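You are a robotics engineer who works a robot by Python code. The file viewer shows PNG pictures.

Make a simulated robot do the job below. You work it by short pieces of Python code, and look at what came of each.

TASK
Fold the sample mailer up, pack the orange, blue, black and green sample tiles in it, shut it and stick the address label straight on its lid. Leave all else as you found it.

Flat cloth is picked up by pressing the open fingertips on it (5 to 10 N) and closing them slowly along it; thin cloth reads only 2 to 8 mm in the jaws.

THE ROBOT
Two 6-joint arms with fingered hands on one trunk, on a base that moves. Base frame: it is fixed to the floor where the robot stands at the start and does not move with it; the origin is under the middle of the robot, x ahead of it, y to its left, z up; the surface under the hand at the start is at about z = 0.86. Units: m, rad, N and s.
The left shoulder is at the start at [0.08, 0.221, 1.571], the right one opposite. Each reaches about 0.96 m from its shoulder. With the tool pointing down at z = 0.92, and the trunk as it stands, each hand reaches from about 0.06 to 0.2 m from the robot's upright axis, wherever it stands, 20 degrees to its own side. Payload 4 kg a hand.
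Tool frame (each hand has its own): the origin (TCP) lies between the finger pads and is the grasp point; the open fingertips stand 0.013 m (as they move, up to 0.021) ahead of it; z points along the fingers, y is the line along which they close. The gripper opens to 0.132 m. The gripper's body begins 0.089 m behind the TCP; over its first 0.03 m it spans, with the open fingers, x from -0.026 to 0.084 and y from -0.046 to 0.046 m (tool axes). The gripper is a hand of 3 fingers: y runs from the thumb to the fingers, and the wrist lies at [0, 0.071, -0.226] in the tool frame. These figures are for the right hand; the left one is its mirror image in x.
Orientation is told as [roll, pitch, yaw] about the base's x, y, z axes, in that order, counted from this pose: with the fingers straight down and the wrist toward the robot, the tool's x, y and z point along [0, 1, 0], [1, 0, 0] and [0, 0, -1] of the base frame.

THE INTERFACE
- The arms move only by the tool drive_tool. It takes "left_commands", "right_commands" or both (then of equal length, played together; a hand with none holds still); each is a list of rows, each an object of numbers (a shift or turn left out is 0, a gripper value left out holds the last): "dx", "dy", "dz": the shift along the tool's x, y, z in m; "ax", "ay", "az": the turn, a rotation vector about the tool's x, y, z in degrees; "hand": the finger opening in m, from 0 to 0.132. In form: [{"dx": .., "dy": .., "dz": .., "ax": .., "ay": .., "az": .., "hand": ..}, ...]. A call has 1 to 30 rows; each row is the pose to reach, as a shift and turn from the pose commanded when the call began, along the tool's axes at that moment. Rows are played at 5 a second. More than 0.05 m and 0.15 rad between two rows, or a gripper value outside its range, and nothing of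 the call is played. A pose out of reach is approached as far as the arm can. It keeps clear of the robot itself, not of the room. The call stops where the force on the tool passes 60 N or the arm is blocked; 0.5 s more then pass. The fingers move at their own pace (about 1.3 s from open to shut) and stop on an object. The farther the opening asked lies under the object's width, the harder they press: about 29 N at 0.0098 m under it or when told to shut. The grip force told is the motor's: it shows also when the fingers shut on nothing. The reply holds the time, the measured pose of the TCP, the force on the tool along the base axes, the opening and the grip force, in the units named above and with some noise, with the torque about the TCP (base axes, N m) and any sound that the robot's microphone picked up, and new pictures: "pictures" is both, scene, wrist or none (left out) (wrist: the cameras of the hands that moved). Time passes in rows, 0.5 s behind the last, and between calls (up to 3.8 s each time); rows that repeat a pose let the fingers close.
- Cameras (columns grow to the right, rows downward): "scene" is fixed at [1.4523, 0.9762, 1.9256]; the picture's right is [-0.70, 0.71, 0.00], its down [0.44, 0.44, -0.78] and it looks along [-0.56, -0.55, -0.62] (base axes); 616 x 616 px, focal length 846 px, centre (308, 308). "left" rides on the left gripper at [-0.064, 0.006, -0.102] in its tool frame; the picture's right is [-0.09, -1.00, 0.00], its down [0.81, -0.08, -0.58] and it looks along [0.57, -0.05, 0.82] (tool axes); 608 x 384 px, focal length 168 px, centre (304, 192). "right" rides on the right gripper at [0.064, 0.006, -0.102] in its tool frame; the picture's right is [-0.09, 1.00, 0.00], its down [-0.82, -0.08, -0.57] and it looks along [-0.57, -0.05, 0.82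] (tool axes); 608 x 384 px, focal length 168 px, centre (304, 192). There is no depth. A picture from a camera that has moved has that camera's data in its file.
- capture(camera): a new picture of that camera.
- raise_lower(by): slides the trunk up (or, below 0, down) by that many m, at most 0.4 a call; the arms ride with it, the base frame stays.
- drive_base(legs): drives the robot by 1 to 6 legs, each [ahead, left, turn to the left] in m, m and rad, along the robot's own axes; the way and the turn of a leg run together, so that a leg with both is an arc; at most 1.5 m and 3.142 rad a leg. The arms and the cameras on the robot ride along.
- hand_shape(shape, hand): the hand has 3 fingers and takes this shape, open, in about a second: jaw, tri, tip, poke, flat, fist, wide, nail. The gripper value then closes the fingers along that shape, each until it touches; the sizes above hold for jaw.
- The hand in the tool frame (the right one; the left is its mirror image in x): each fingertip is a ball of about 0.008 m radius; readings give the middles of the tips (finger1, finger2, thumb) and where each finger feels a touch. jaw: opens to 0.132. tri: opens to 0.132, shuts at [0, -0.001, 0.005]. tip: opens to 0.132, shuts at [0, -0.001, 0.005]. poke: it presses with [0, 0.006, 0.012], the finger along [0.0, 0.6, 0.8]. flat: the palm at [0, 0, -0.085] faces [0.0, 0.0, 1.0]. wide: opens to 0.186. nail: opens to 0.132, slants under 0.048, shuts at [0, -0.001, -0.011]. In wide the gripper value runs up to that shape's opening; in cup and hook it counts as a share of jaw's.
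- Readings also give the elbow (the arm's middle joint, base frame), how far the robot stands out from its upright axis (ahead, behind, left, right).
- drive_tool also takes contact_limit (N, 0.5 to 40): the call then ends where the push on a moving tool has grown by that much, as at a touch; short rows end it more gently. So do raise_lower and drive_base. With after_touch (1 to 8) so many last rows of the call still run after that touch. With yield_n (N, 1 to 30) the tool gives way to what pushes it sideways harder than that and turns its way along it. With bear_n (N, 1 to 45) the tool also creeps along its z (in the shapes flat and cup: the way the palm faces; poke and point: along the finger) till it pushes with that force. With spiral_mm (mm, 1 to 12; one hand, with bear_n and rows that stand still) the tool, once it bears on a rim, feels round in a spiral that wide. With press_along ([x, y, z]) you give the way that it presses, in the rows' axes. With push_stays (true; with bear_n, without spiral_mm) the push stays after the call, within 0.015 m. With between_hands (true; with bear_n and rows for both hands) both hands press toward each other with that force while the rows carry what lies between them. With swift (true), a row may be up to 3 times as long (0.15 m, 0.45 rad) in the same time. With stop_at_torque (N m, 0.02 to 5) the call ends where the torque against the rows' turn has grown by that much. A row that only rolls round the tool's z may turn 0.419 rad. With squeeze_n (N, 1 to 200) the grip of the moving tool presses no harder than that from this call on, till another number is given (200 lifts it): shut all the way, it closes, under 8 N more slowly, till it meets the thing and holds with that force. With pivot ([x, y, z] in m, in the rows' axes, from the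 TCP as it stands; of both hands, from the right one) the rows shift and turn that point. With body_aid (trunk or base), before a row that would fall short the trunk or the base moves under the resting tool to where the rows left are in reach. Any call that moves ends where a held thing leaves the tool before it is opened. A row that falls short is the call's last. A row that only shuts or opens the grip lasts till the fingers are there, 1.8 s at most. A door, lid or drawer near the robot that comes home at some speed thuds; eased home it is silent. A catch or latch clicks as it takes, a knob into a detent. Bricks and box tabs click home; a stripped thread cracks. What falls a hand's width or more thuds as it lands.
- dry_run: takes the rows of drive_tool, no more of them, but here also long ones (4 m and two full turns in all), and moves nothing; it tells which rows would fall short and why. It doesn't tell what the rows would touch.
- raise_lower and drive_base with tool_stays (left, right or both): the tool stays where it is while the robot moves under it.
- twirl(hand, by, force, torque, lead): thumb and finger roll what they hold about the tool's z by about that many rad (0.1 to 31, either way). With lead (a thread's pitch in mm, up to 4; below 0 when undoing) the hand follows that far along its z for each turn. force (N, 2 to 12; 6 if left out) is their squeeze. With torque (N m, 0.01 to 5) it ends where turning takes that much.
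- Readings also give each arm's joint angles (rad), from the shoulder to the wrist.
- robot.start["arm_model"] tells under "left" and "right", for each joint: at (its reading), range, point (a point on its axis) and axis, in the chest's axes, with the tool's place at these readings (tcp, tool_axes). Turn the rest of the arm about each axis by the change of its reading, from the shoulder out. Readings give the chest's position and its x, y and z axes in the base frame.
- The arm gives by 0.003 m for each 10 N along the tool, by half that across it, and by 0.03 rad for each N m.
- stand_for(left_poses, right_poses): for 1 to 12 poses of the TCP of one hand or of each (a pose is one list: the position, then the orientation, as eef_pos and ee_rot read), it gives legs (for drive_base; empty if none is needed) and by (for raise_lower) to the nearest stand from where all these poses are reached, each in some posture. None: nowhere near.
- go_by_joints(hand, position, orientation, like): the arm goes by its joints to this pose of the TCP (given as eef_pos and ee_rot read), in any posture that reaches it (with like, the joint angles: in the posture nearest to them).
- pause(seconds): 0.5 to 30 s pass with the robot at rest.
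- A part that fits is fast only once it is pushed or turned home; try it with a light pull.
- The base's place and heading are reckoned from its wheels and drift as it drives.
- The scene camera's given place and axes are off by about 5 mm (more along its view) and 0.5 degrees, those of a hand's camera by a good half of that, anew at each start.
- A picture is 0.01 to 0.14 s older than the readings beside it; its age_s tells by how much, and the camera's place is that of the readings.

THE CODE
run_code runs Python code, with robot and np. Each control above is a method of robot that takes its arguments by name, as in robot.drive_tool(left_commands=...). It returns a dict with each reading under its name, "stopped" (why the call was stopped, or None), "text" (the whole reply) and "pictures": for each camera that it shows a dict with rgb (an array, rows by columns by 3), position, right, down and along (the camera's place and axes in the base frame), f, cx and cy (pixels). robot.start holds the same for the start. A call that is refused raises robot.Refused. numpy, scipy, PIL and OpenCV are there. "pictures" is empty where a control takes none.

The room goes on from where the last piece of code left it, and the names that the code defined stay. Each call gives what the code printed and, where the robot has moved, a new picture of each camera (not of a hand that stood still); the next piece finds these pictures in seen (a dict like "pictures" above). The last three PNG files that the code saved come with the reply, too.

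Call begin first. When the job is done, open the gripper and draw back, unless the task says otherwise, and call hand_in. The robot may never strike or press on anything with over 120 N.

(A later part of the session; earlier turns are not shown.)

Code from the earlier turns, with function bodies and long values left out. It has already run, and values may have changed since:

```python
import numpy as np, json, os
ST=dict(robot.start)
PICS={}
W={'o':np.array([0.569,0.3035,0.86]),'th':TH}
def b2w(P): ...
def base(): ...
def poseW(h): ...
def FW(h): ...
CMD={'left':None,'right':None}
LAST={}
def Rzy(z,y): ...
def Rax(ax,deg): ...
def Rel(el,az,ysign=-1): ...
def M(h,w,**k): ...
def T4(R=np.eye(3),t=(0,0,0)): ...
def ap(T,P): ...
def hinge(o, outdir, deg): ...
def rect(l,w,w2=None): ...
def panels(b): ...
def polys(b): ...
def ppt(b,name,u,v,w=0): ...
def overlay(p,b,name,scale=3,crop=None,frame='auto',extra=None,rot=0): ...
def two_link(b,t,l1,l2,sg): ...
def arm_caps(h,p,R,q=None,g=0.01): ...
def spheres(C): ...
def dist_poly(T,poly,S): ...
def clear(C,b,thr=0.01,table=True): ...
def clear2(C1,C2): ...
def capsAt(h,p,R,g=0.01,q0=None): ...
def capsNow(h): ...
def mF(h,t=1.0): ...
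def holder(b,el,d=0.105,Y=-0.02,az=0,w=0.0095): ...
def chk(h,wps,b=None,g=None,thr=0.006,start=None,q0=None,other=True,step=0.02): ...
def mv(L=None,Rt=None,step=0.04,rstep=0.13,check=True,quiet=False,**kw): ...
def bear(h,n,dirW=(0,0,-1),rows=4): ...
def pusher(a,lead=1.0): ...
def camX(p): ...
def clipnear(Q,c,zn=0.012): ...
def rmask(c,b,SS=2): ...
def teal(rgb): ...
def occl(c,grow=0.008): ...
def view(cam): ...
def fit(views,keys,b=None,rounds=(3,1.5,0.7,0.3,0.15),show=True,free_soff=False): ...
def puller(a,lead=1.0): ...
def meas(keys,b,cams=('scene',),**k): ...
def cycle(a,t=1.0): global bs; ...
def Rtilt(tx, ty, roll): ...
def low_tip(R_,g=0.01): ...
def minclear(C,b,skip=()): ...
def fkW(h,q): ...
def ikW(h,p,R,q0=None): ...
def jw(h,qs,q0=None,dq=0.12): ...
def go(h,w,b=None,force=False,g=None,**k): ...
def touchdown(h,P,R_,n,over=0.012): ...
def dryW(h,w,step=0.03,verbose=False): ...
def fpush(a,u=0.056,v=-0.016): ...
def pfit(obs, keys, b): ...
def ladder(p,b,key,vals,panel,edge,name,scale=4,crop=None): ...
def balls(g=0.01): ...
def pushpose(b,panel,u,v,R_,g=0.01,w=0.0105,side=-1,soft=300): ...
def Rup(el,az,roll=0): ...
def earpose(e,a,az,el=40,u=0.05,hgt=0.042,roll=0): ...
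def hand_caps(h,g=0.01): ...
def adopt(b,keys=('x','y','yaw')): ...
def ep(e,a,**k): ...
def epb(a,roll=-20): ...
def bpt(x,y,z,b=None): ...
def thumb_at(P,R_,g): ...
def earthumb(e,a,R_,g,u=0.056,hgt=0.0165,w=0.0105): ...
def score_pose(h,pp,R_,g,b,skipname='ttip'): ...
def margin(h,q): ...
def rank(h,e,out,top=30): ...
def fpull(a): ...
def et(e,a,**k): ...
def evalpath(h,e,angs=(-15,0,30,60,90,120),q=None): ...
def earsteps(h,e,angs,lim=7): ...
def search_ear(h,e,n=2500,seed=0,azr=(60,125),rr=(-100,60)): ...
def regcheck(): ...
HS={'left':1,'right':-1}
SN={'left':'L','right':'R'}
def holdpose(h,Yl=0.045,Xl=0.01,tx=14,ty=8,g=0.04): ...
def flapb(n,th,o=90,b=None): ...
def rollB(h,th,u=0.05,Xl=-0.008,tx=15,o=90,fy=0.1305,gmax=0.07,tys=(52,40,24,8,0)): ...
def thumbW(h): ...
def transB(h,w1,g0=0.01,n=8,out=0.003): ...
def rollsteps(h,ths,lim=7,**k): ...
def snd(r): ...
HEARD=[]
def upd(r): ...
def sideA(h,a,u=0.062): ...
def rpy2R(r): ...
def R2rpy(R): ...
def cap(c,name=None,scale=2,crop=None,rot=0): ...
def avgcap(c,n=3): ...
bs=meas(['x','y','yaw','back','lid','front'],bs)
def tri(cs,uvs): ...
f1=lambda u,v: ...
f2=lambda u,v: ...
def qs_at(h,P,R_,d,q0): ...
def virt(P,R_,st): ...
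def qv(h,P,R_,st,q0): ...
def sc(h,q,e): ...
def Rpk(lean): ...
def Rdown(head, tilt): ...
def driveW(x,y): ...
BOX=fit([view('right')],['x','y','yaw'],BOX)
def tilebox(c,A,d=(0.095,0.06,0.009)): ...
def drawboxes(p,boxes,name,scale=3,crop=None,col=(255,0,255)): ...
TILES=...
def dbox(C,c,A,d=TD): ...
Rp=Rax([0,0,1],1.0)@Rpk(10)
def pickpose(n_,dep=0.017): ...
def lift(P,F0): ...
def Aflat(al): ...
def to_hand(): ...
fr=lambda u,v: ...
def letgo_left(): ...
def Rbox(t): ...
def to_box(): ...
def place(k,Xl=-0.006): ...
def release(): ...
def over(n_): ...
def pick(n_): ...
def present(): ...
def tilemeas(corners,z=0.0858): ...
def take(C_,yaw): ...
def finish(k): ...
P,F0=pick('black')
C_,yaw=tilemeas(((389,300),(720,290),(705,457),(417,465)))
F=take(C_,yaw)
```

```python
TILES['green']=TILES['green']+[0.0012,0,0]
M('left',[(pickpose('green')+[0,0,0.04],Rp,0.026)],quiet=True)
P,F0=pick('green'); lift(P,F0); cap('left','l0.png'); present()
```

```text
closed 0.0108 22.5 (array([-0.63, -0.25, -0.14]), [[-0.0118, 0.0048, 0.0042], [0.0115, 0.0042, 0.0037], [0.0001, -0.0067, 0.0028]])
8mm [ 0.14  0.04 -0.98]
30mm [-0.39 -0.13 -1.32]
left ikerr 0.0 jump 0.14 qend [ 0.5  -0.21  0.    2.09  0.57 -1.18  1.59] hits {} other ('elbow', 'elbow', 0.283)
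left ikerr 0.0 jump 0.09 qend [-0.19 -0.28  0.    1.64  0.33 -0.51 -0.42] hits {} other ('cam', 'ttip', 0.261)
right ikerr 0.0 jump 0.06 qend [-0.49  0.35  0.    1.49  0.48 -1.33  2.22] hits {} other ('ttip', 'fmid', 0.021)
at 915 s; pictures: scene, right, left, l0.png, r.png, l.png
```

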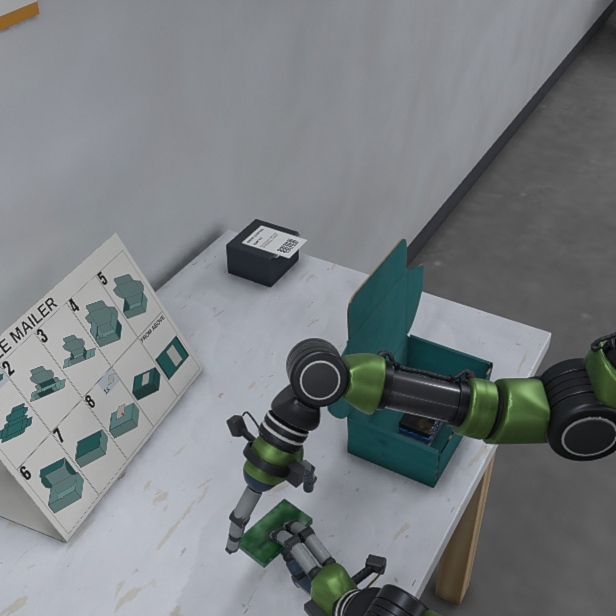

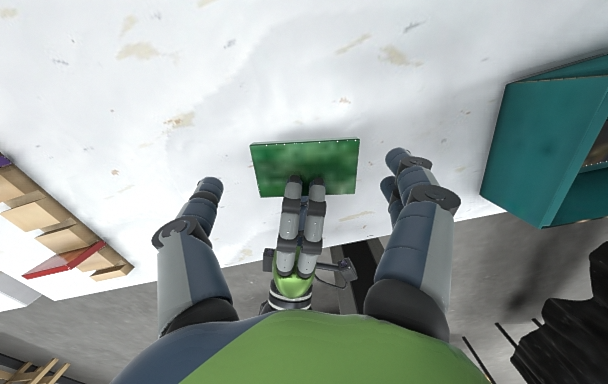

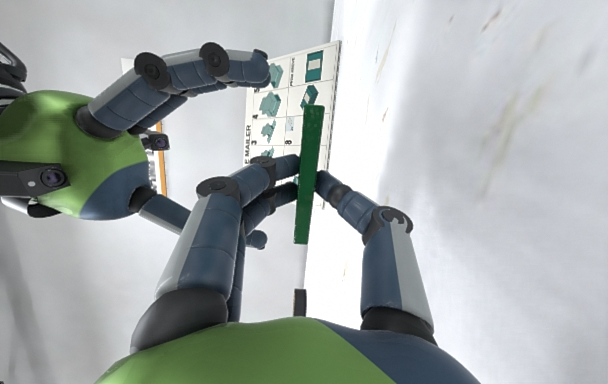

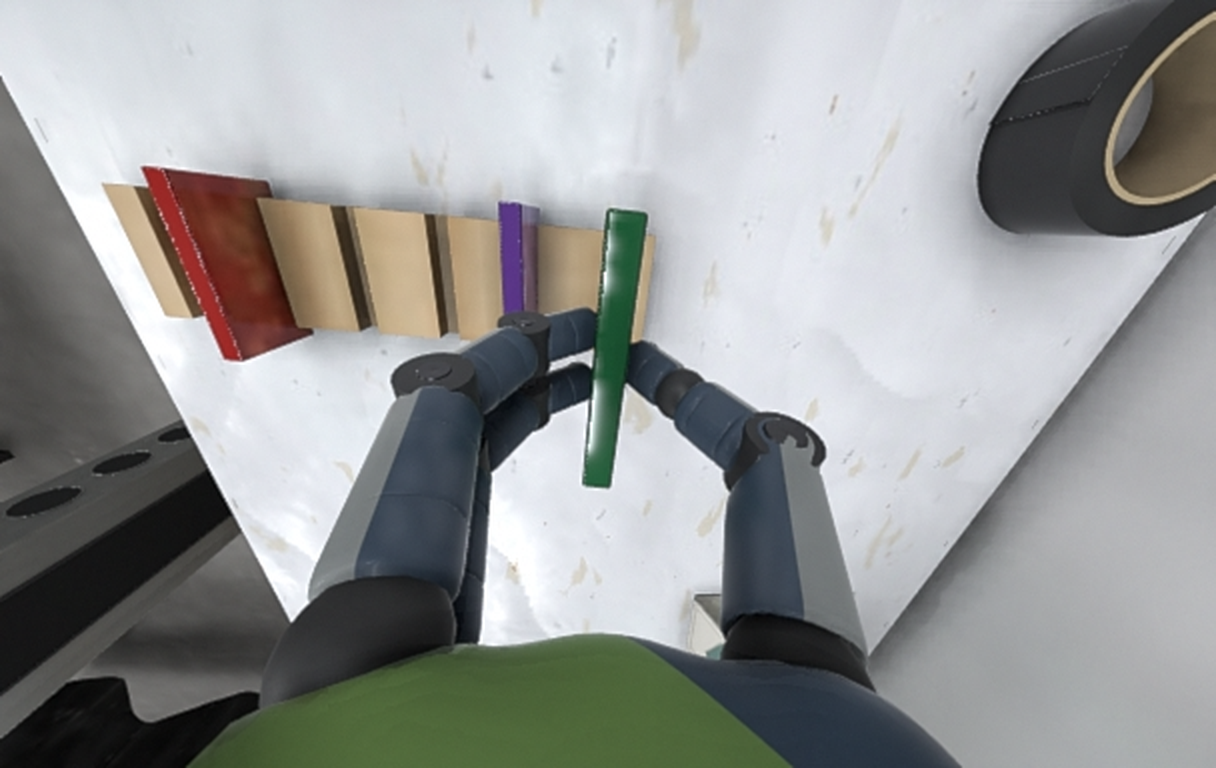

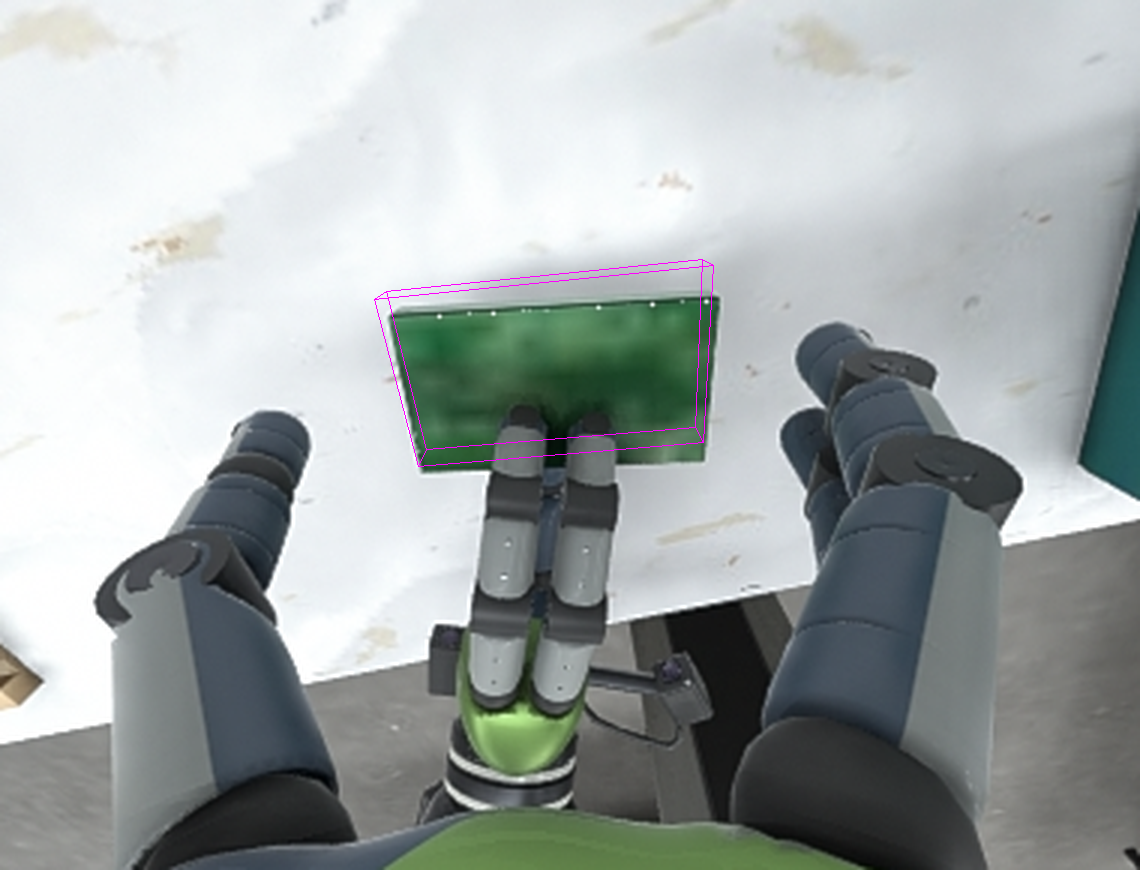

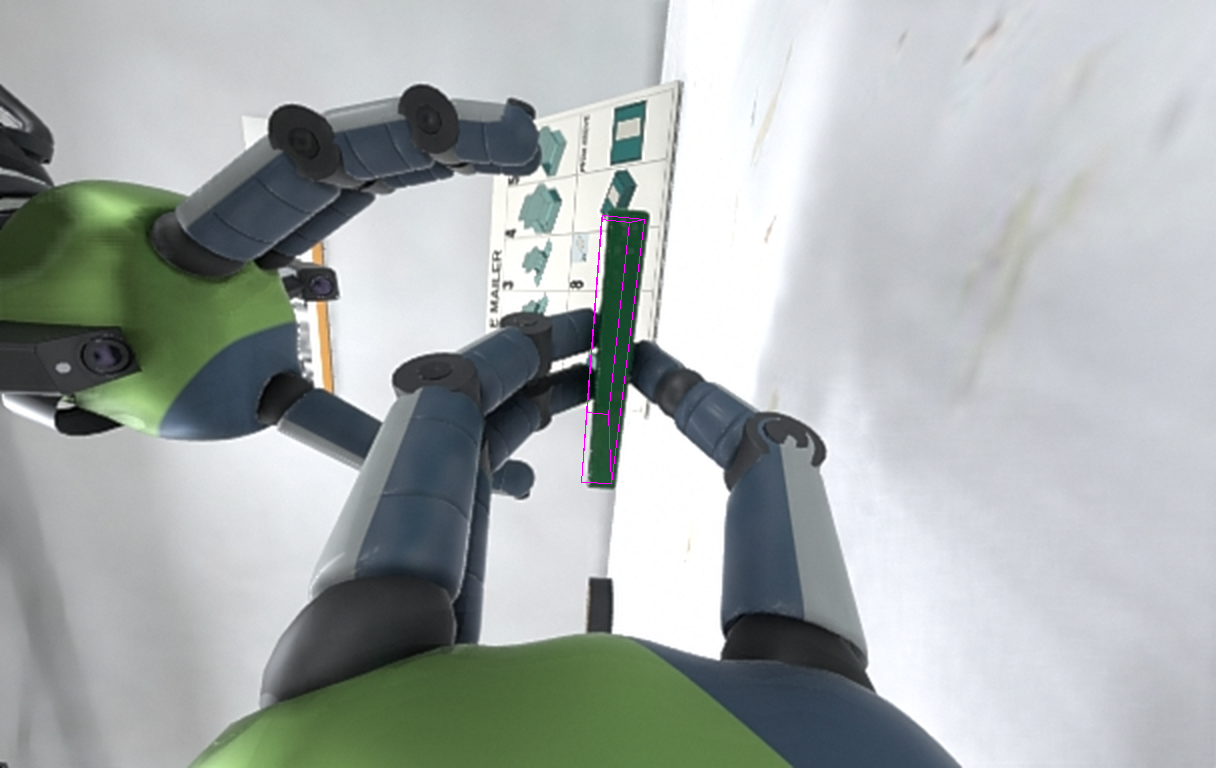

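```python
C_,yaw=tilemeas(((389,315),(719,298),(704,461),(421,472)),z=0.0845); C_=np.array([(C_[0]-0.0225)/2,0.4215,0.0788])
F=take(C_,yaw)
if F[1] is None or any(t is None for t in F[1]): raise RuntimeError('touch missing')
finish(3); print(HEARD)
overlay(cap('scene'),None,'s.png',scale=4,crop=(280,200,560,520));
```

```text
centre [-0.0245  0.426   0.0845] sides [0.0528, 0.0945, 0.0531, 0.0954] yaw -11.8 -12.2
right ikerr 0.0 jump 0.04 qend [-0.5   0.32  0.    1.51  0.45 -1.29  2.27] hits {} other ('fmid', 'fmid', 0.041)
0.0952 16.4 (array([-0.19,  0.7 , -0.04]), [[0.0112, 0.0511, 0.0054], [-0.012, 0.0508, 0.0043], [-0.0005, -0.0492, 0.0041]]) [-0.1 -0.2 -0.3]
right holds 0.0952 16.3 [[0.0109, 0.0518, 0.0057], [-0.0122, 0.0508, 0.0053], [0.0003, -0.0486, 0.005]]
left ikerr 0.0 jump 0.08 qend [ 0.31 -0.31  0.    2.01  0.65 -1.35  0.33] hits {} other ('ftip', 'tmid', 0.033)
right ikerr 0.0 jump 0.07 qend [ 0.38 -0.03  0.    1.95  0.78 -1.9   1.37] hits {} other ('palm', 'cam', 0.099)
right ikerr 0.0 jump 0.08 qend [ 0.35  0.04  0.    1.72  0.72 -1.87  1.36] hits {} other ('elbow', 'elbow', 0.294)
stop: stopped in row 9 (right hand): the force on the tool changed by as muc [(array([-0.0968,  0.0544,  0.0492]), array([0.2, 0.6, 1. ]))]
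down z [-0.0968  0.0544  0.0492] want 0.0495 [0.2 0.6 1. ] [[0.0105, 0.0516, 0.0062], [-0.012, 0.0505, 0.0046], [-0.0002, -0.0494, 0.0035]] stopped in row 9 (right hand): the force on the tool changed by as much as was asked; the commanded pose now lies on the row's line, as far along as the tool got
right ikerr 0.0 jump 0.06 qend [ 0.39 -0.03  0.    1.95  0.78 -1.9   1.36] hits {} other ('elbow', 'elbow', 0.289)
[(683.4, 'click, click, click, click')]
at 942 s; pictures: scene, right, left, r0.png, r.png, s.png
```

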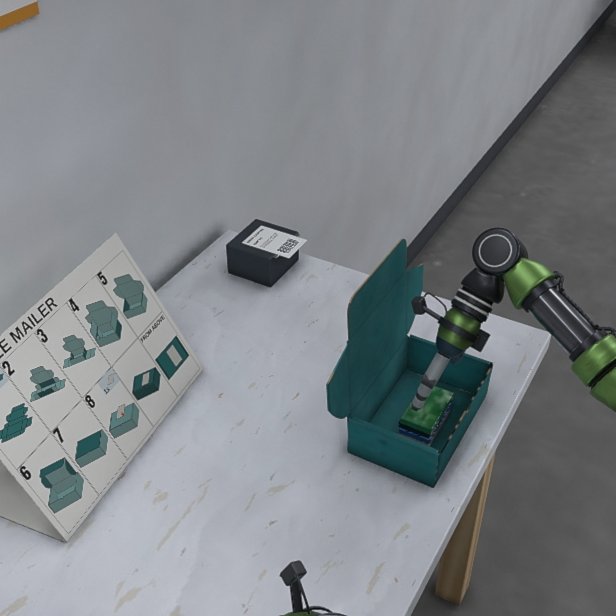

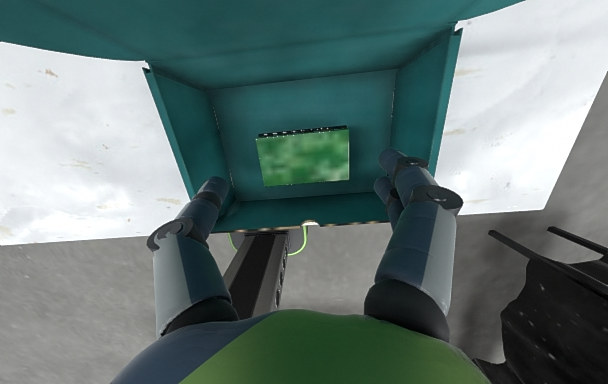

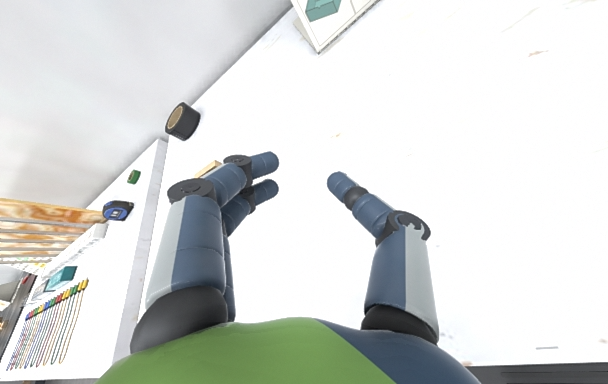

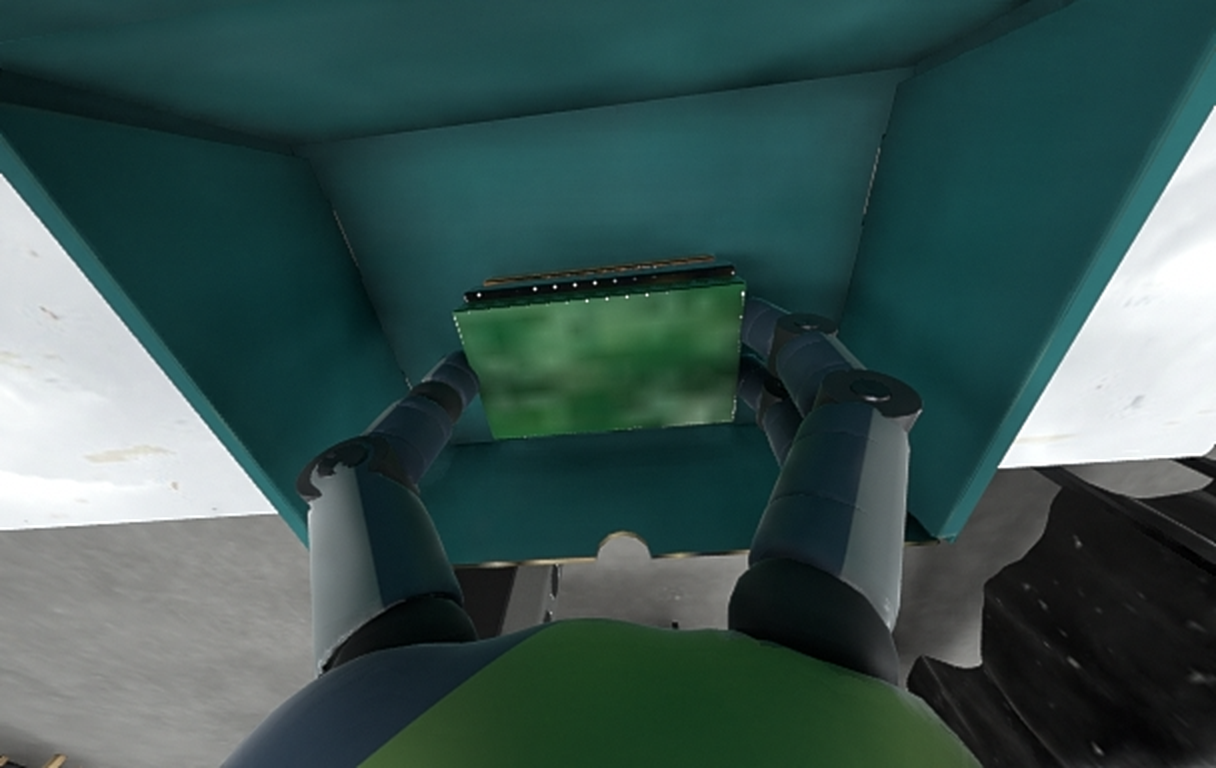

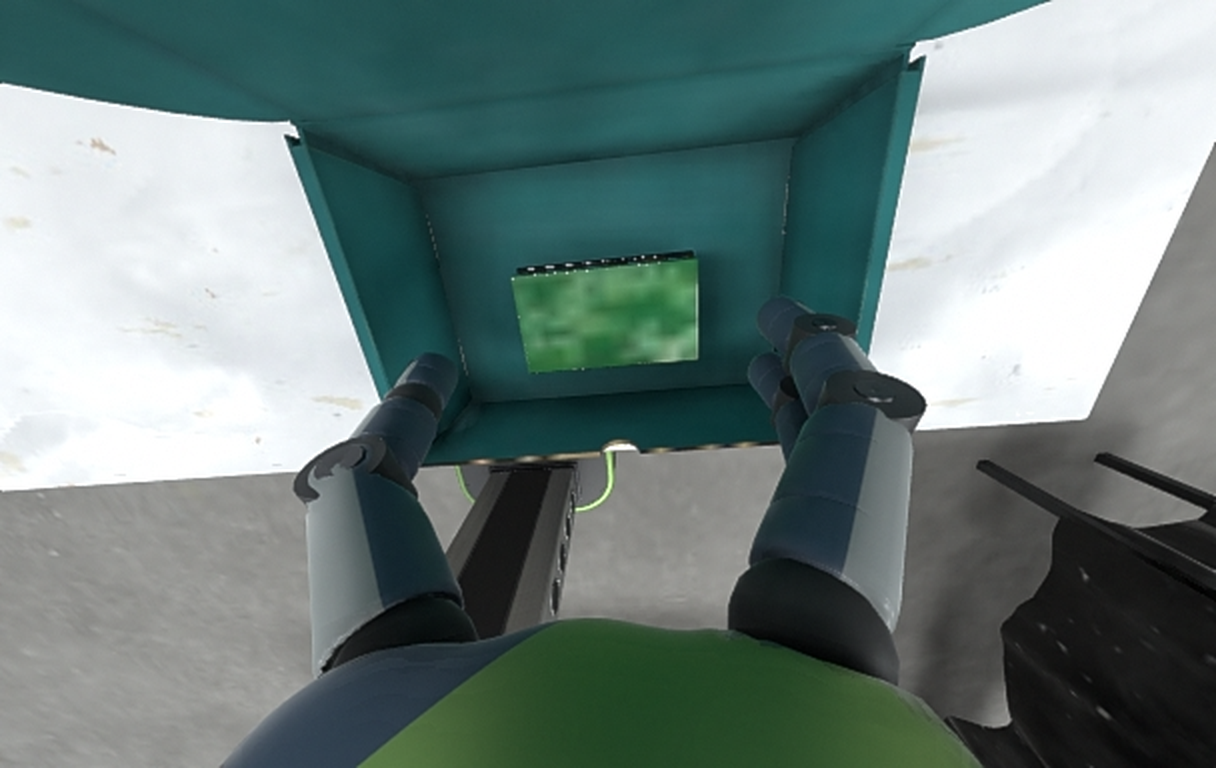

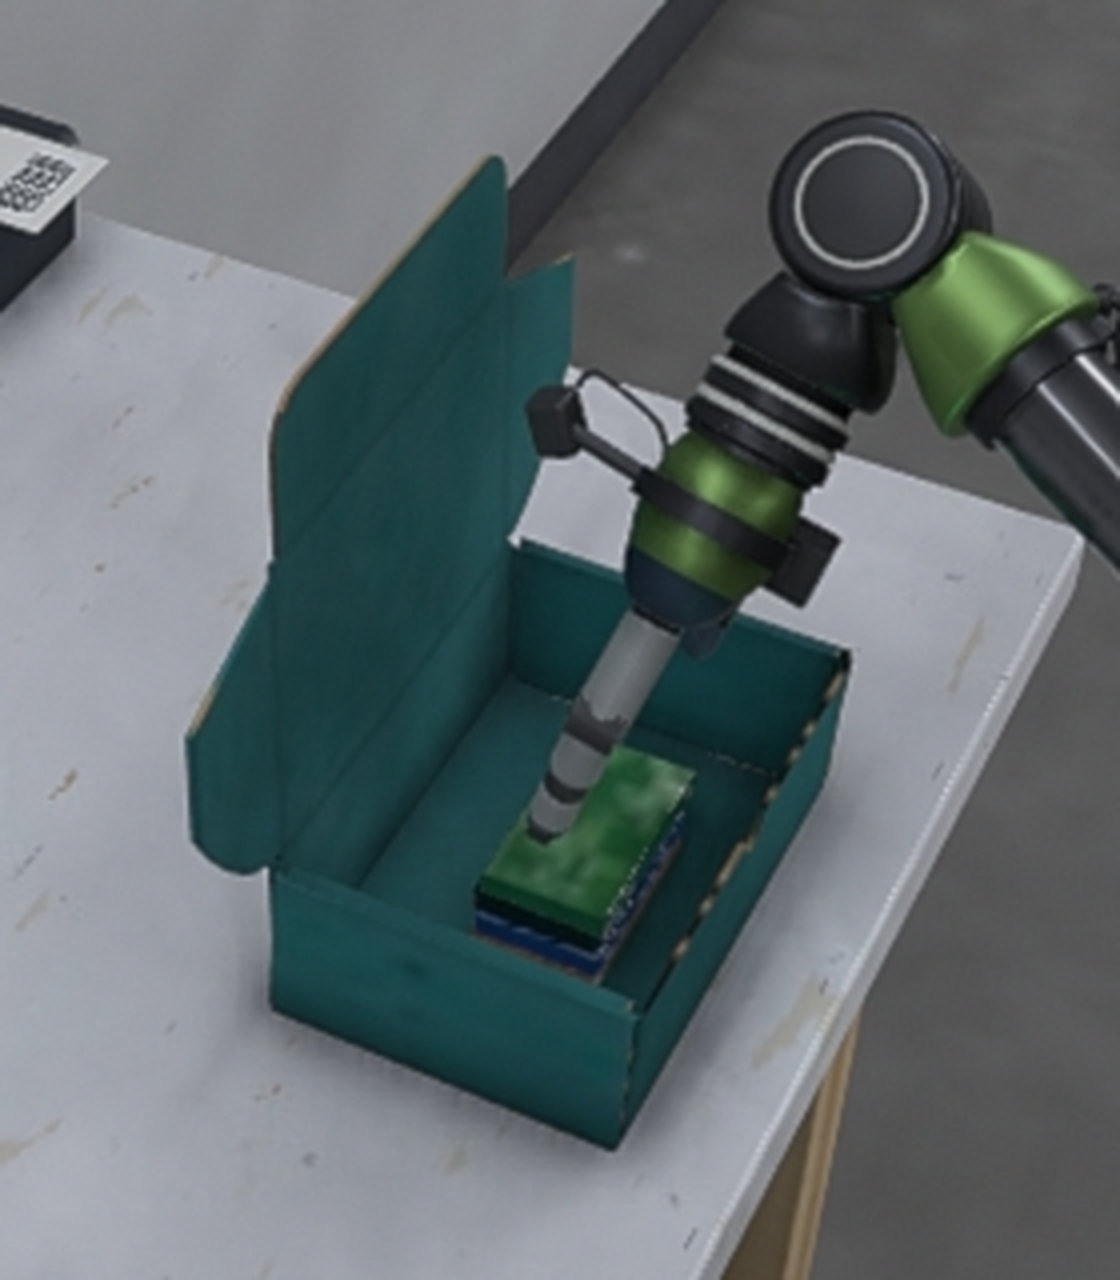

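```python
b0,t0=base(); B0=b2w(np.array([b0[0],b0[1],0.86])); TH0=np.degrees(t0-W['th']); print(B0,TH0,ST['trunk travel left (down, up)'])
def lidb(phi=None,b=None,**k):
    b=dict(b or BOX); b.update(k)
    if phi is not None: b['lid']=180-phi-b['back']
    return b
def Rside(h,tx,ty,roll=0):
    s_=HS[h]; R_=Rax([0,0,1],BOX['yaw'])@Rax([0,1,0],-tx)@Rax([1,0,0],-s_*ty)@Rzy([0,0,-1],[0,s_,0])
    return Rax(R_[:,2],s_*roll)@R_
def dustpose(h,psi,tx,ty,phi=None,r=0.052,u=0.088,roll=0):
    s_=HS[h]; n=SN[h]; b=lidb(phi,**{'dust'+n:psi}); R_=Rside(h,tx,ty,roll)
    return (*pushpose(b,'dust'+n,r,-s_*u,R_,soft=400),0.01),b
def Lhold(h,phi,psi=91,ut=0.118,Yt=0.085,uf=0.105,rf=0.036,zhint=(0.25,-0.7,-0.65),b=None):
    s_=HS[h]; n=SN[h]; b=lidb(phi,b,dustL=psi,dustR=psi)
    Ct=ppt(b,'lid',ut,s_*Yt,-0.0105); Cf=ppt(b,'dust'+n,rf,-s_*uf,-0.0105); nf=panels(b)['dust'+n][0][:3,2]
    zh=Rax([0,0,1],BOX['yaw'])@np.array([zhint[0],s_*zhint[1],zhint[2]]); Cm=Cf.copy()
    for it in range(4):
        y=(Cm-Ct)/np.linalg.norm(Cm-Ct); z=zh-y*(y@zh); R_=Rzy(z,y); Cm=Cf-nf*0.012*abs(R_[:,0]@nf)
    g=np.linalg.norm(Cm-Ct)-0.017
    return (*thumb_at(Ct,R_,g),g),b
def report(h,items,st,q0=None,thr=0.006,skip=()):
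    q=np.array(q0 if q0 is not None else [0.2,0.3,0,1.4,1.2,-1.7,1.4])
    for nm,(w,b) in items:
        q,e=qv(h,w[0],w[1],st,q); C=arm_caps(h,w[0],w[1],None,w[2])
        print('  ',nm,'g',round(w[2],3),'z',w[1][:,2].round(2),'e',round(e,3),q.round(2),{k:v for k,v in clear(C,b,thr).items() if k not in skip})
for st in ((-0.62,0.054,0,0.0),(-0.62,0.054,0,0.08),(-0.56,0.054,0,0.08)):
    print(st)
    report('left',[(f'D{p_}',dustpose('left',p_,15,45)) for p_ in (0,30,60,90)],st)
    report('left',[(f'L{f_}',Lhold('left',f_,b=dict(BOX,tuck=75))) for f_ in (85,65,45,28)],st)
```

```text
[-0.57652487  0.33351116  0.        ] 0.5800781920191368 [-0.744, 0.096]
(-0.62, 0.054, 0, 0.0)
   D0 g 0.01 z [ 0.2  -0.7  -0.68] e 0.0 [ 0.27  0.46  0.    1.14  1.49 -1.81  1.32] {'dustL': ('tmid', -0.003)}
   D30 g 0.01 z [ 0.2  -0.7  -0.68] e 0.0 [ 0.31  0.37  0.    1.23  1.49 -1.85  1.32] {'dustL': ('tmid', -0.007)}
   D60 g 0.01 z [ 0.2  -0.7  -0.68] e 0.0 [ 0.3   0.29  0.    1.34  1.5  -1.84  1.35] {'dustL': ('tmid', -0.001)}
   D90 g 0.01 z [ 0.2  -0.7  -0.68] e 0.0 [ 0.26  0.24  0.    1.42  1.51 -1.8   1.38] {'dustL': ('ttip', 0.001)}
   L85 g 0.046 z [-0.08 -0.47 -0.88] e 0.0 [ 0.08  0.29  0.    1.65  0.93 -1.43  2.57] {'lid': ('ttip', 0.001), 'dustL': ('ftip', 0.001)}
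   L65 g 0.046 z [ 0.11 -0.56 -0.82] e 0.0 [ 0.14  0.09  0.    1.79  1.15 -1.33  2.27] {'lid': ('ttip', 0.001), 'dustL': ('ftip', 0.0)}
   L45 g 0.045 z [ 0.23 -0.65 -0.72] e 0.0 [ 0.21 -0.03  0.    1.74  1.42 -1.35  1.86] {'lid': ('ttip', 0.001), 'dustL': ('ftip', 0.0)}
   L28 g 0.044 z [ 0.27 -0.73 -0.63] e 0.0 [ 0.25 -0.04  0.    1.59  1.59 -1.5   1.51] {'lid': ('ttip', 0.001), 'dustL': ('ftip', 0.0), 'oL': ('ftip', 0.006), 'sL': ('ftip', 0.006)}
(-0.62, 0.054, 0, 0.08)
   D0 g 0.01 z [ 0.2  -0.7  -0.68] e 0.0 [ 0.27  0.53  0.    0.79  1.43 -1.78  1.03] {'dustL': ('tmid', -0.003)}
   D30 g 0.01 z [ 0.2  -0.7  -0.68] e 0.0 [ 0.31  0.43  0.    0.9   1.42 -1.82  1.04] {'dustL': ('tmid', -0.007)}
   D60 g 0.01 z [ 0.2  -0.7  -0.68] e 0.0 [ 0.3   0.34  0.    1.04  1.44 -1.81  1.09] {'dustL': ('tmid', -0.001)}
   D90 g 0.01 z [ 0.2  -0.7  -0.68] e 0.0 [ 0.26  0.27  0.    1.13  1.45 -1.77  1.13] {'dustL': ('ttip', 0.001)}
   L85 g 0.046 z [-0.08 -0.47 -0.88] e 0.0 [ 0.08  0.26  0.    1.46  0.97 -1.3   2.39] {'lid': ('ttip', 0.001), 'dustL': ('ftip', 0.001)}
   L65 g 0.046 z [ 0.11 -0.56 -0.82] e 0.0 [ 0.14  0.07  0.    1.57  1.22 -1.24  2.05] {'lid': ('ttip', 0.001), 'dustL': ('ftip', 0.0)}
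   L45 g 0.045 z [ 0.23 -0.65 -0.72] e 0.0 [ 0.21 -0.01  0.    1.49  1.48 -1.32  1.62] {'lid': ('ttip', 0.001), 'dustL': ('ftip', 0.0)}
   L28 g 0.044 z [ 0.27 -0.73 -0.63] e 0.0 [ 0.25  0.01  0.    1.28  1.61 -1.5   1.26] {'lid': ('ttip', 0.001), 'dustL': ('ftip', 0.0), 'oL': ('ftip', 0.006), 'sL': ('ftip', 0.006)}
(-0.56, 0.054, 0, 0.08)
   D0 g 0.01 z [ 0.2  -0.7  -0.68] e 0.0 [ 0.3   0.31  0.    1.13  1.45 -1.82  1.15] {'dustL': ('tmid', -0.003)}
   D30 g 0.01 z [ 0.2  -0.7  -0.68] e 0.0 [ 0.35  0.24  0.    1.19  1.44 -1.87  1.13] {'dustL': ('tmid', -0.007)}
   D60 g 0.01 z [ 0.2  -0.7  -0.68] e 0.0 [ 0.34  0.16  0.    1.29  1.45 -1.86  1.16] {'dustL': ('tmid', -0.001)}
   D90 g 0.01 z [ 0.2  -0.7  -0.68] e 0.0 [ 0.29  0.1   0.    1.36  1.46 -1.82  1.18] {'dustL': ('ttip', 0.001)}
   L85 g 0.046 z [-0.08 -0.47 -0.88] e 0.0 [ 0.09  0.09  0.    1.67  0.96 -1.33  2.42] {'lid': ('ttip', 0.001), 'dustL': ('ftip', 0.001)}
   L65 g 0.046 z [ 0.11 -0.56 -0.82] e 0.0 [ 0.16 -0.09  0.    1.75  1.21 -1.27  2.05] {'lid': ('ttip', 0.001), 'dustL': ('ftip', 0.0)}
   L45 g 0.045 z [ 0.23 -0.65 -0.72] e 0.0 [ 0.25 -0.17  0.    1.64  1.48 -1.36  1.62] {'lid': ('ttip', 0.001), 'dustL': ('ftip', 0.0)}
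   L28 g 0.044 z [ 0.27 -0.73 -0.63] e 0.0 [ 0.3  -0.14  0.    1.45  1.59 -1.55  1.27] {'lid': ('ttip', 0.001), 'dustL': ('ftip', 0.0), 'oL': ('ftip', 0.006), 'sL': ('ftip', 0.006)}
at 942 s; pictures: none, as the robot has not moved
```

```python
go('right',[(bpt(-0.03,0.03,0.135),Rbox(20),0.04)],quiet=True)
go('left',[(np.array([-0.09,0.62,0.14]),Rel(50,10,1),0.04)],quiet=True)
driveW(-0.625,0.054)
print(poseW('left')[0].round(3),poseW('right')[0].round(3))
bs=meas(['x','y','yaw','back','lid'],bs)
bl_=fit([view('left')],['x','y','yaw'],BOX); br_=fit([view('right')],['x','y','yaw'],BOX)
overlay(PICS['left'],bl_,'l.png',scale=2); overlay(PICS['right'],br_,'r.png',scale=2);
```

```text
right ikerr 0.0 jump 0.07 qend [ 0.34 -0.15  0.    2.1   0.79 -1.82  1.36] hits {} other ('elbow', 'elbow', 0.266)
left ikerr 0.0 jump 0.09 qend [ 0.39 -0.27  0.    2.1   0.85 -1.41  1.12] hits {} other ('elbow', 'elbow', 0.263)
leg [-0.051 -0.279  0.   ]
None [-0.622  0.054  0.   ] 0.98
[-0.141  0.341  0.142] [-0.165 -0.195  0.135]
cost 1054 -> 1054 {'x': np.float64(-0.083), 'y': np.float64(0.0488), 'yaw': 1.0, 'back': 86.7, 'lid': -0.4}
cost 3175 -> 2704 {'x': -0.0876, 'y': 0.0563, 'yaw': 1.1}
cost 4600 -> 4124 {'x': -0.0892, 'y': 0.0501, 'yaw': 1.1}
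at 947 s; pictures: scene, right, left, l.png, r.png
```

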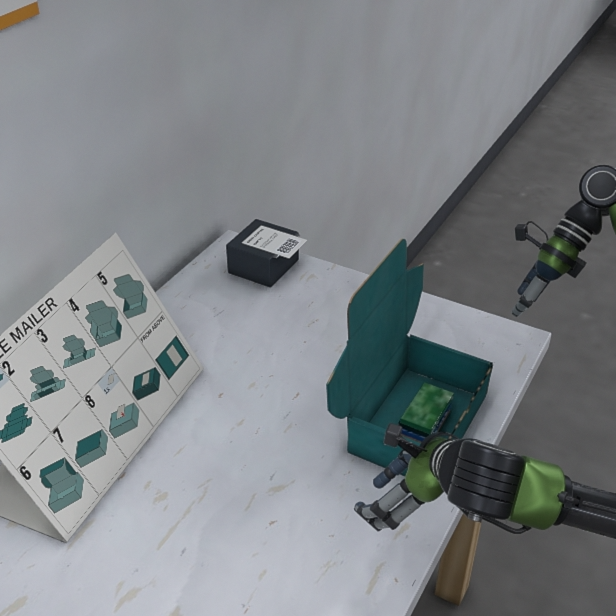

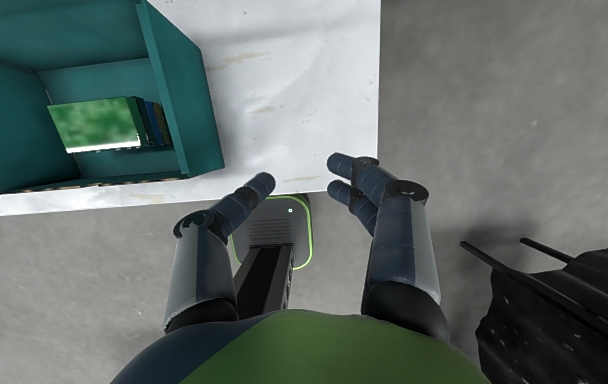

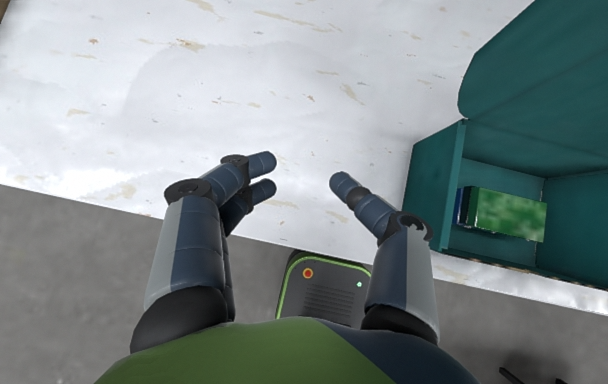

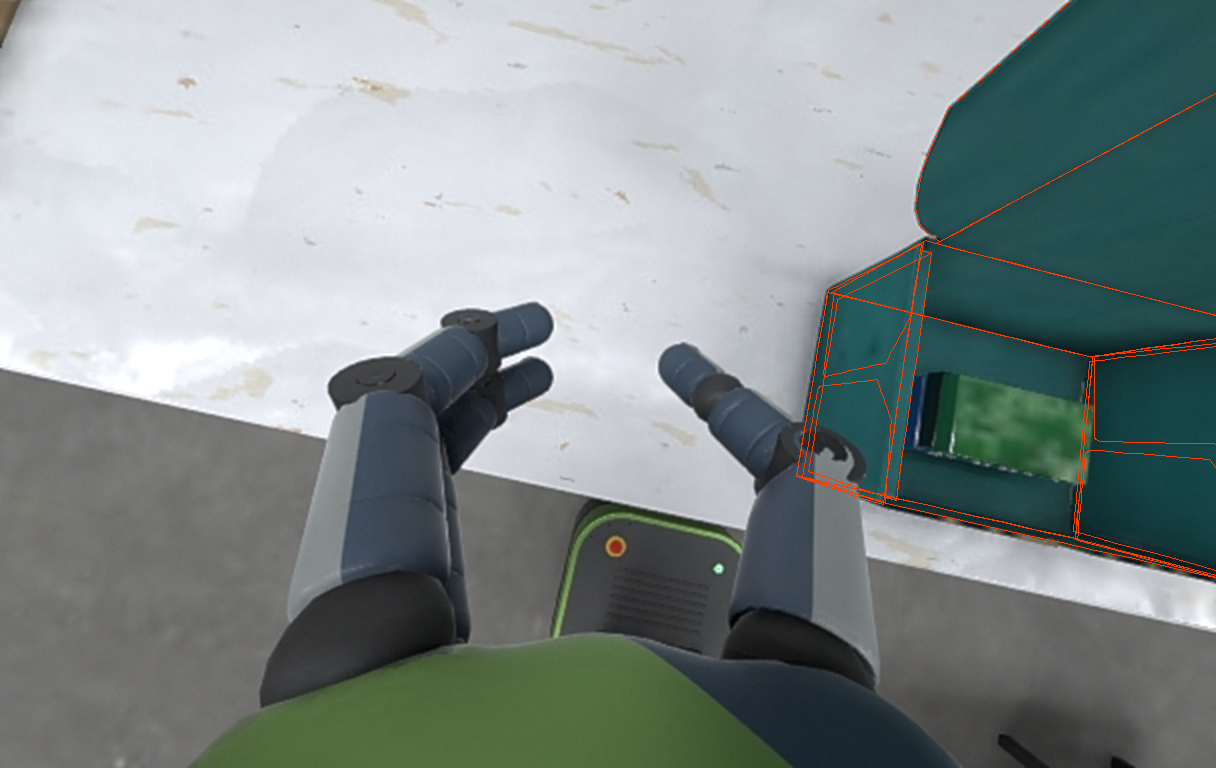

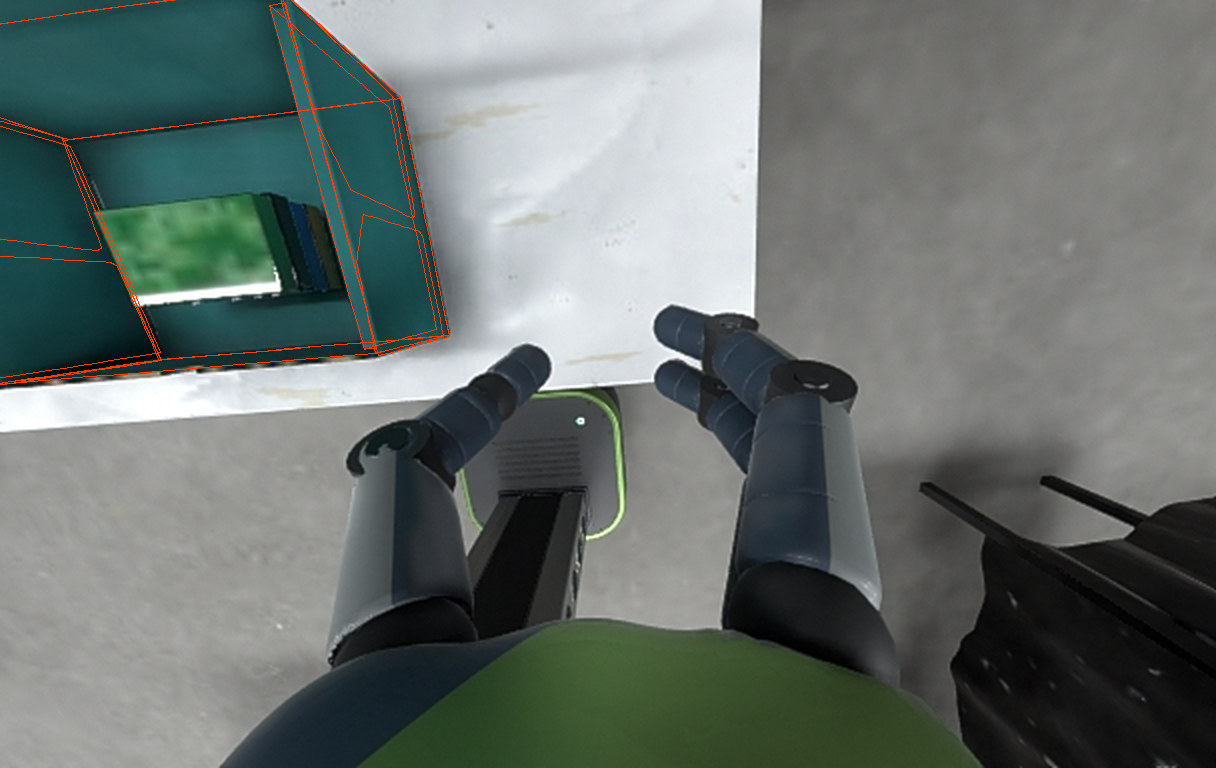

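```python
BOX.update(x=-0.0884,y=0.053,yaw=1.1)
def wallpose(h,Xl=-0.02,z=0.058): return bpt(Xl,HS[h]*0.115,z),Rtilt(22,0,HS[h]*90+BOX['yaw'])
wl,wr=wallpose('left'),wallpose('right')
up=np.array([-0.025,0,0.06])
chk('left',[(wl[0]+up,wl[1],0.04),(*wl,0.04)]); chk('right',[(wr[0]+up,wr[1],0.04),(*wr,0.04)])
mv(L=[(wl[0]+up,wl[1],0.04)],Rt=[(wr[0]+up,wr[1],0.04)],quiet=True)
mv(L=[(*wl,0.04)],Rt=[(*wr,0.04)],step=0.015,quiet=True)
def grip2(g,n=3,**kw):
    r=upd(robot.drive_tool(left_commands=[dict(hand=float(g))]*n,right_commands=[dict(hand=float(g))]*n,**kw)); LAST['r']=r; return r
grip2(0.02,2); grip2(0.0,4,squeeze_n=9)
acc={'left':[],'right':[]}
for i in range(4):
    r=upd(robot.pause(seconds=0.5))
    for h in acc:
        P,R_=poseW(h); T_=r.get(h+'_touch')
        if T_ and all(t is not None for t in T_): acc[h].append(P+np.array(T_)@R_.T)
for h in acc:
    A_=np.mean(acc[h],0); L_=(A_-[BOX['x'],BOX['y'],0])@Rax([0,0,1],BOX['yaw']); print(h,len(acc[h]),L_.round(4).tolist(),'mid',((L_[0,1]+L_[1,1])/4+L_[2,1]/2).round(4),FW(h).round(1))
bs=meas(['x','y','yaw'],bs)
```

```text
left ikerr 0.0 jump 0.06 qend [-0.12 -0.07  0.    1.79  0.69 -1.31  1.51] hits {} other ('tprox', 'tprox', 0.237)
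right ikerr 0.0 jump 0.07 qend [-0.08 -0.08  0.    1.8   0.68 -1.34  1.48] hits {} other ('elbow', 'elbow', 0.264)
left 4 [[-0.0053, 0.1254, 0.0559], [-0.0275, 0.1254, 0.0475], [-0.0177, 0.1152, 0.0538]] mid 0.1203 [ 0.1  1.9 -0.2]
right 4 [[-0.0074, -0.1211, 0.0556], [-0.029, -0.1209, 0.0471], [-0.0195, -0.1111, 0.0532]] mid -0.1161 [-0.4 -2.1  0.9]
cost 321 -> 133 {'x': np.float64(-0.083), 'y': np.float64(0.0516), 'yaw': 0.8}
at 956 s; pictures: scene, right, left
```

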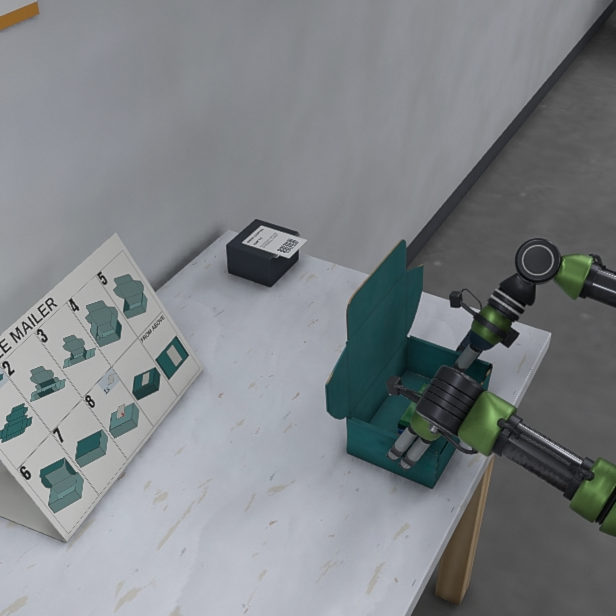

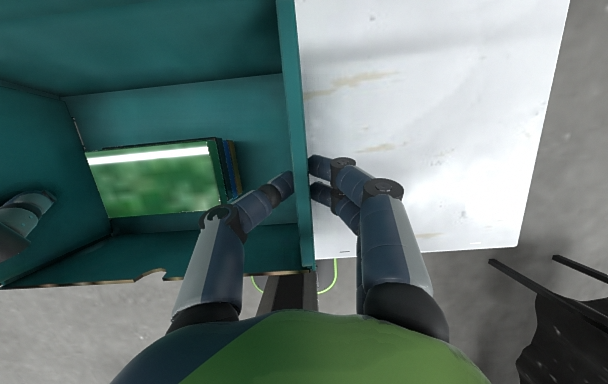

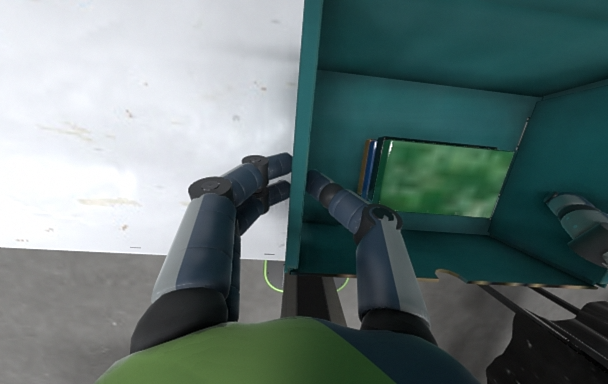

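```python
BOX.update(y=0.0551,yaw=1.0)
grip2(0.04,2,squeeze_n=200); CMD['left']=CMD['right']=None
mv(L=[(wl[0]+up,wl[1],0.04)],Rt=[(wr[0]+up,wr[1],0.04)],step=0.02,quiet=True)
def stackpose(h,tx=28):
    s_=HS[h]; R_=Rtilt(tx,0,s_*90+BOX['yaw']); lt=low_tip(R_,0.01); P=bpt(-0.01,0,0.0505+0.0105)-lt; return P,R_
Ps,Rs=stackpose('right')
go('left',[(bpt(-0.06,0.24,0.15),Rside('left',20,25),0.01)],quiet=True)
go('right',[(Ps+[-0.015,0,0.055],Rs,0.01),(Ps+[0,0,0.02],Rs,0.01)],quiet=True)
touchdown('right',Ps,Rs,15)
print(minclear(capsNow('right'),lidb(70),skip=('base',)))
def dustp(h,psi,phi=None,r=0.052,u=0.082):
    return dustpose(h,psi,np.interp(psi,[0,45,90],[0,0,15]),45,phi,r,u)
for p_ in (-20,0,20,40,60,75,90):
    w,b=dustp('left',p_); C,q,e=capsAt('left',*w); print(p_,w[0].round(3),round(e,3),q.round(2),clear(C,b,0.004),clear2(C,capsNow('right')))
```

```text
left ikerr 0.0 jump 0.1 qend [ 0.47 -0.    0.    1.84  1.23 -1.96  1.33] hits {} other ('tprox', 'tprox', 0.13)
right ikerr 0.0 jump 0.06 qend [-0.42  0.    0.    1.78  0.5  -1.12  1.75] hits {} other ('palm', 'tprox', 0.142)
stop: stopped in row 5 (right hand): the force on the tool changed by as muc [(array([-0.0878,  0.0686,  0.0713]), array([-1.2, -0.2, -0.2]))]
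right pW [-0.0882  0.0675  0.0699] y [ 0.01 -1.    0.01] z [ 0.48 -0.01 -0.88] F [-0.8 -1.9 15.3] gap 0.0091 gf 0.0 q [-0.42 -0.01  0.    1.73  0.51 -1.06  1.72]
(0.009, 'lid', 'cam')
-20 [0.034 0.205 0.171] 0.0 [ 0.22  0.66  0.    0.78  1.46 -1.77  1.42] {'dustL': ('ftip', -0.005)} ('tmid', 'cam', 0.137)
0 [0.017 0.212 0.172] 0.0 [ 0.23  0.6   0.    0.9   1.46 -1.8   1.48] {'dustL': ('ftip', 0.001)} ('ttip', 'cam', 0.131)
20 [-0.003  0.216  0.17 ] 0.0 [ 0.25  0.53  0.    1.01  1.47 -1.82  1.52] {'dustL': ('ftip', 0.001)} ('tmid', 'cam', 0.122)
40 [-0.028  0.221  0.159] 0.0 [ 0.27  0.45  0.    1.1   1.48 -1.84  1.53] {'dustL': ('tmid', 0.0)} ('tmid', 'cam', 0.116)
60 [-0.044  0.212  0.156] 0.0 [ 0.27  0.36  0.    1.22  1.49 -1.83  1.48] {'dustL': ('tmid', 0.001)} ('ttip', 'tprox', 0.102)
75 [-0.051  0.201  0.156] 0.0 [ 0.26  0.31  0.    1.31  1.49 -1.82  1.42] {'dustL': ('ttip', 0.001)} ('tmid', 'cam', 0.089)
90 [-0.055  0.187  0.157] 0.0 [ 0.24  0.26  0.    1.37  1.5  -1.79  1.35] {'dustL': ('ttip', 0.001)} ('tmid', 'cam', 0.074)
at 967 s; pictures: scene, right, left
```

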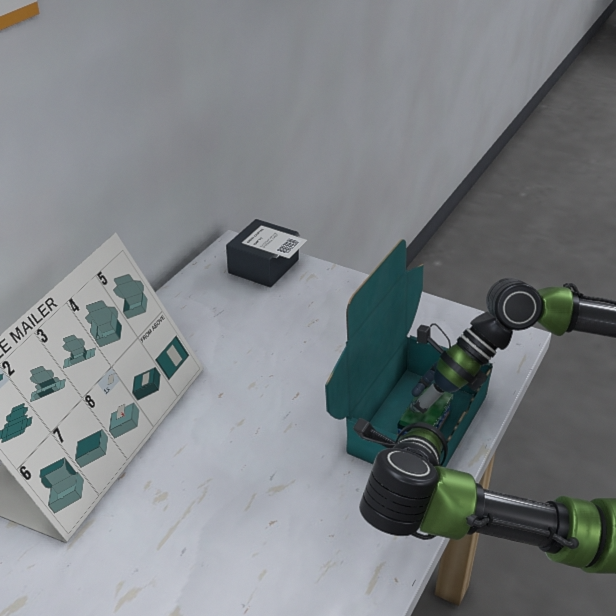

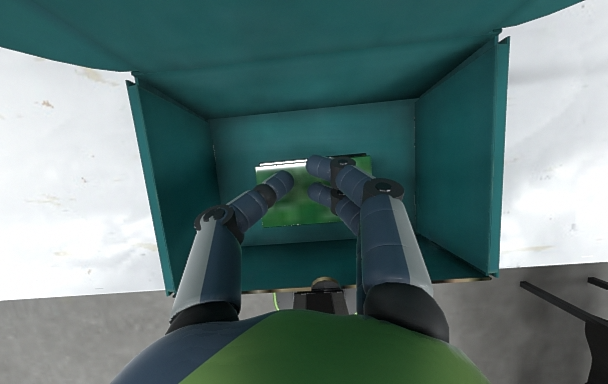

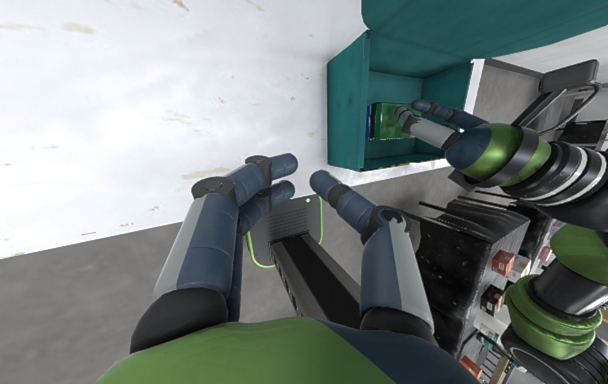

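```python
w0,_=dustp('left',0)
go('left',[(w0[0]+[0.02,0.075,0.01],w0[1],0.01),(w0[0]+[0.018,0,0],w0[1],0.01)],step=0.025,quiet=True)
def dsteps(h,ps,lim=6):
    for p_ in ps:
        w,b=dustp(h,p_); r=M(h,[w],step=0.005,rstep=0.05,quiet=True); F=mF(h,0.5); print(p_,F)
        if np.linalg.norm(F[0])>lim or r['stopped']: print('halt'); break
    return p_
p_=dsteps('left',(0,12,24,36,48))
b=meas(['lid','dustL','back'],dict(bs,dustL=30,lid=8))
overlay(PICS['scene'],b,'s.png',scale=4,crop=(280,200,560,520)); cap('left','l.png');
```

```text
left ikerr 0.0 jump 0.26 qend [ 0.23  0.67  0.    0.76  1.45 -1.78  1.42] hits {} other ('tmid', 'cam', 0.143)
0 (array([ 0.22,  0.13, -0.47]), [None, [0.0188, 0.0131, 0.0049], None])
12 (array([ 1.18, -0.03,  0.19]), [None, [0.0177, 0.0124, 0.0064], None])
24 (array([ 1.18, -0.31,  0.5 ]), [None, [0.017, 0.0132, 0.0071], None])
36 (array([ 2.26, -0.05,  0.41]), [None, [0.0168, 0.0125, 0.0129], None])
48 (array([2.76, 0.22, 1.14]), [None, [0.0153, 0.0123, 0.0144], None])
cost 3026 -> 482 {'lid': 16.4, 'dustL': 33.0, 'back': 86.7}
at 978 s; pictures: scene, left, s.png, l.png
```

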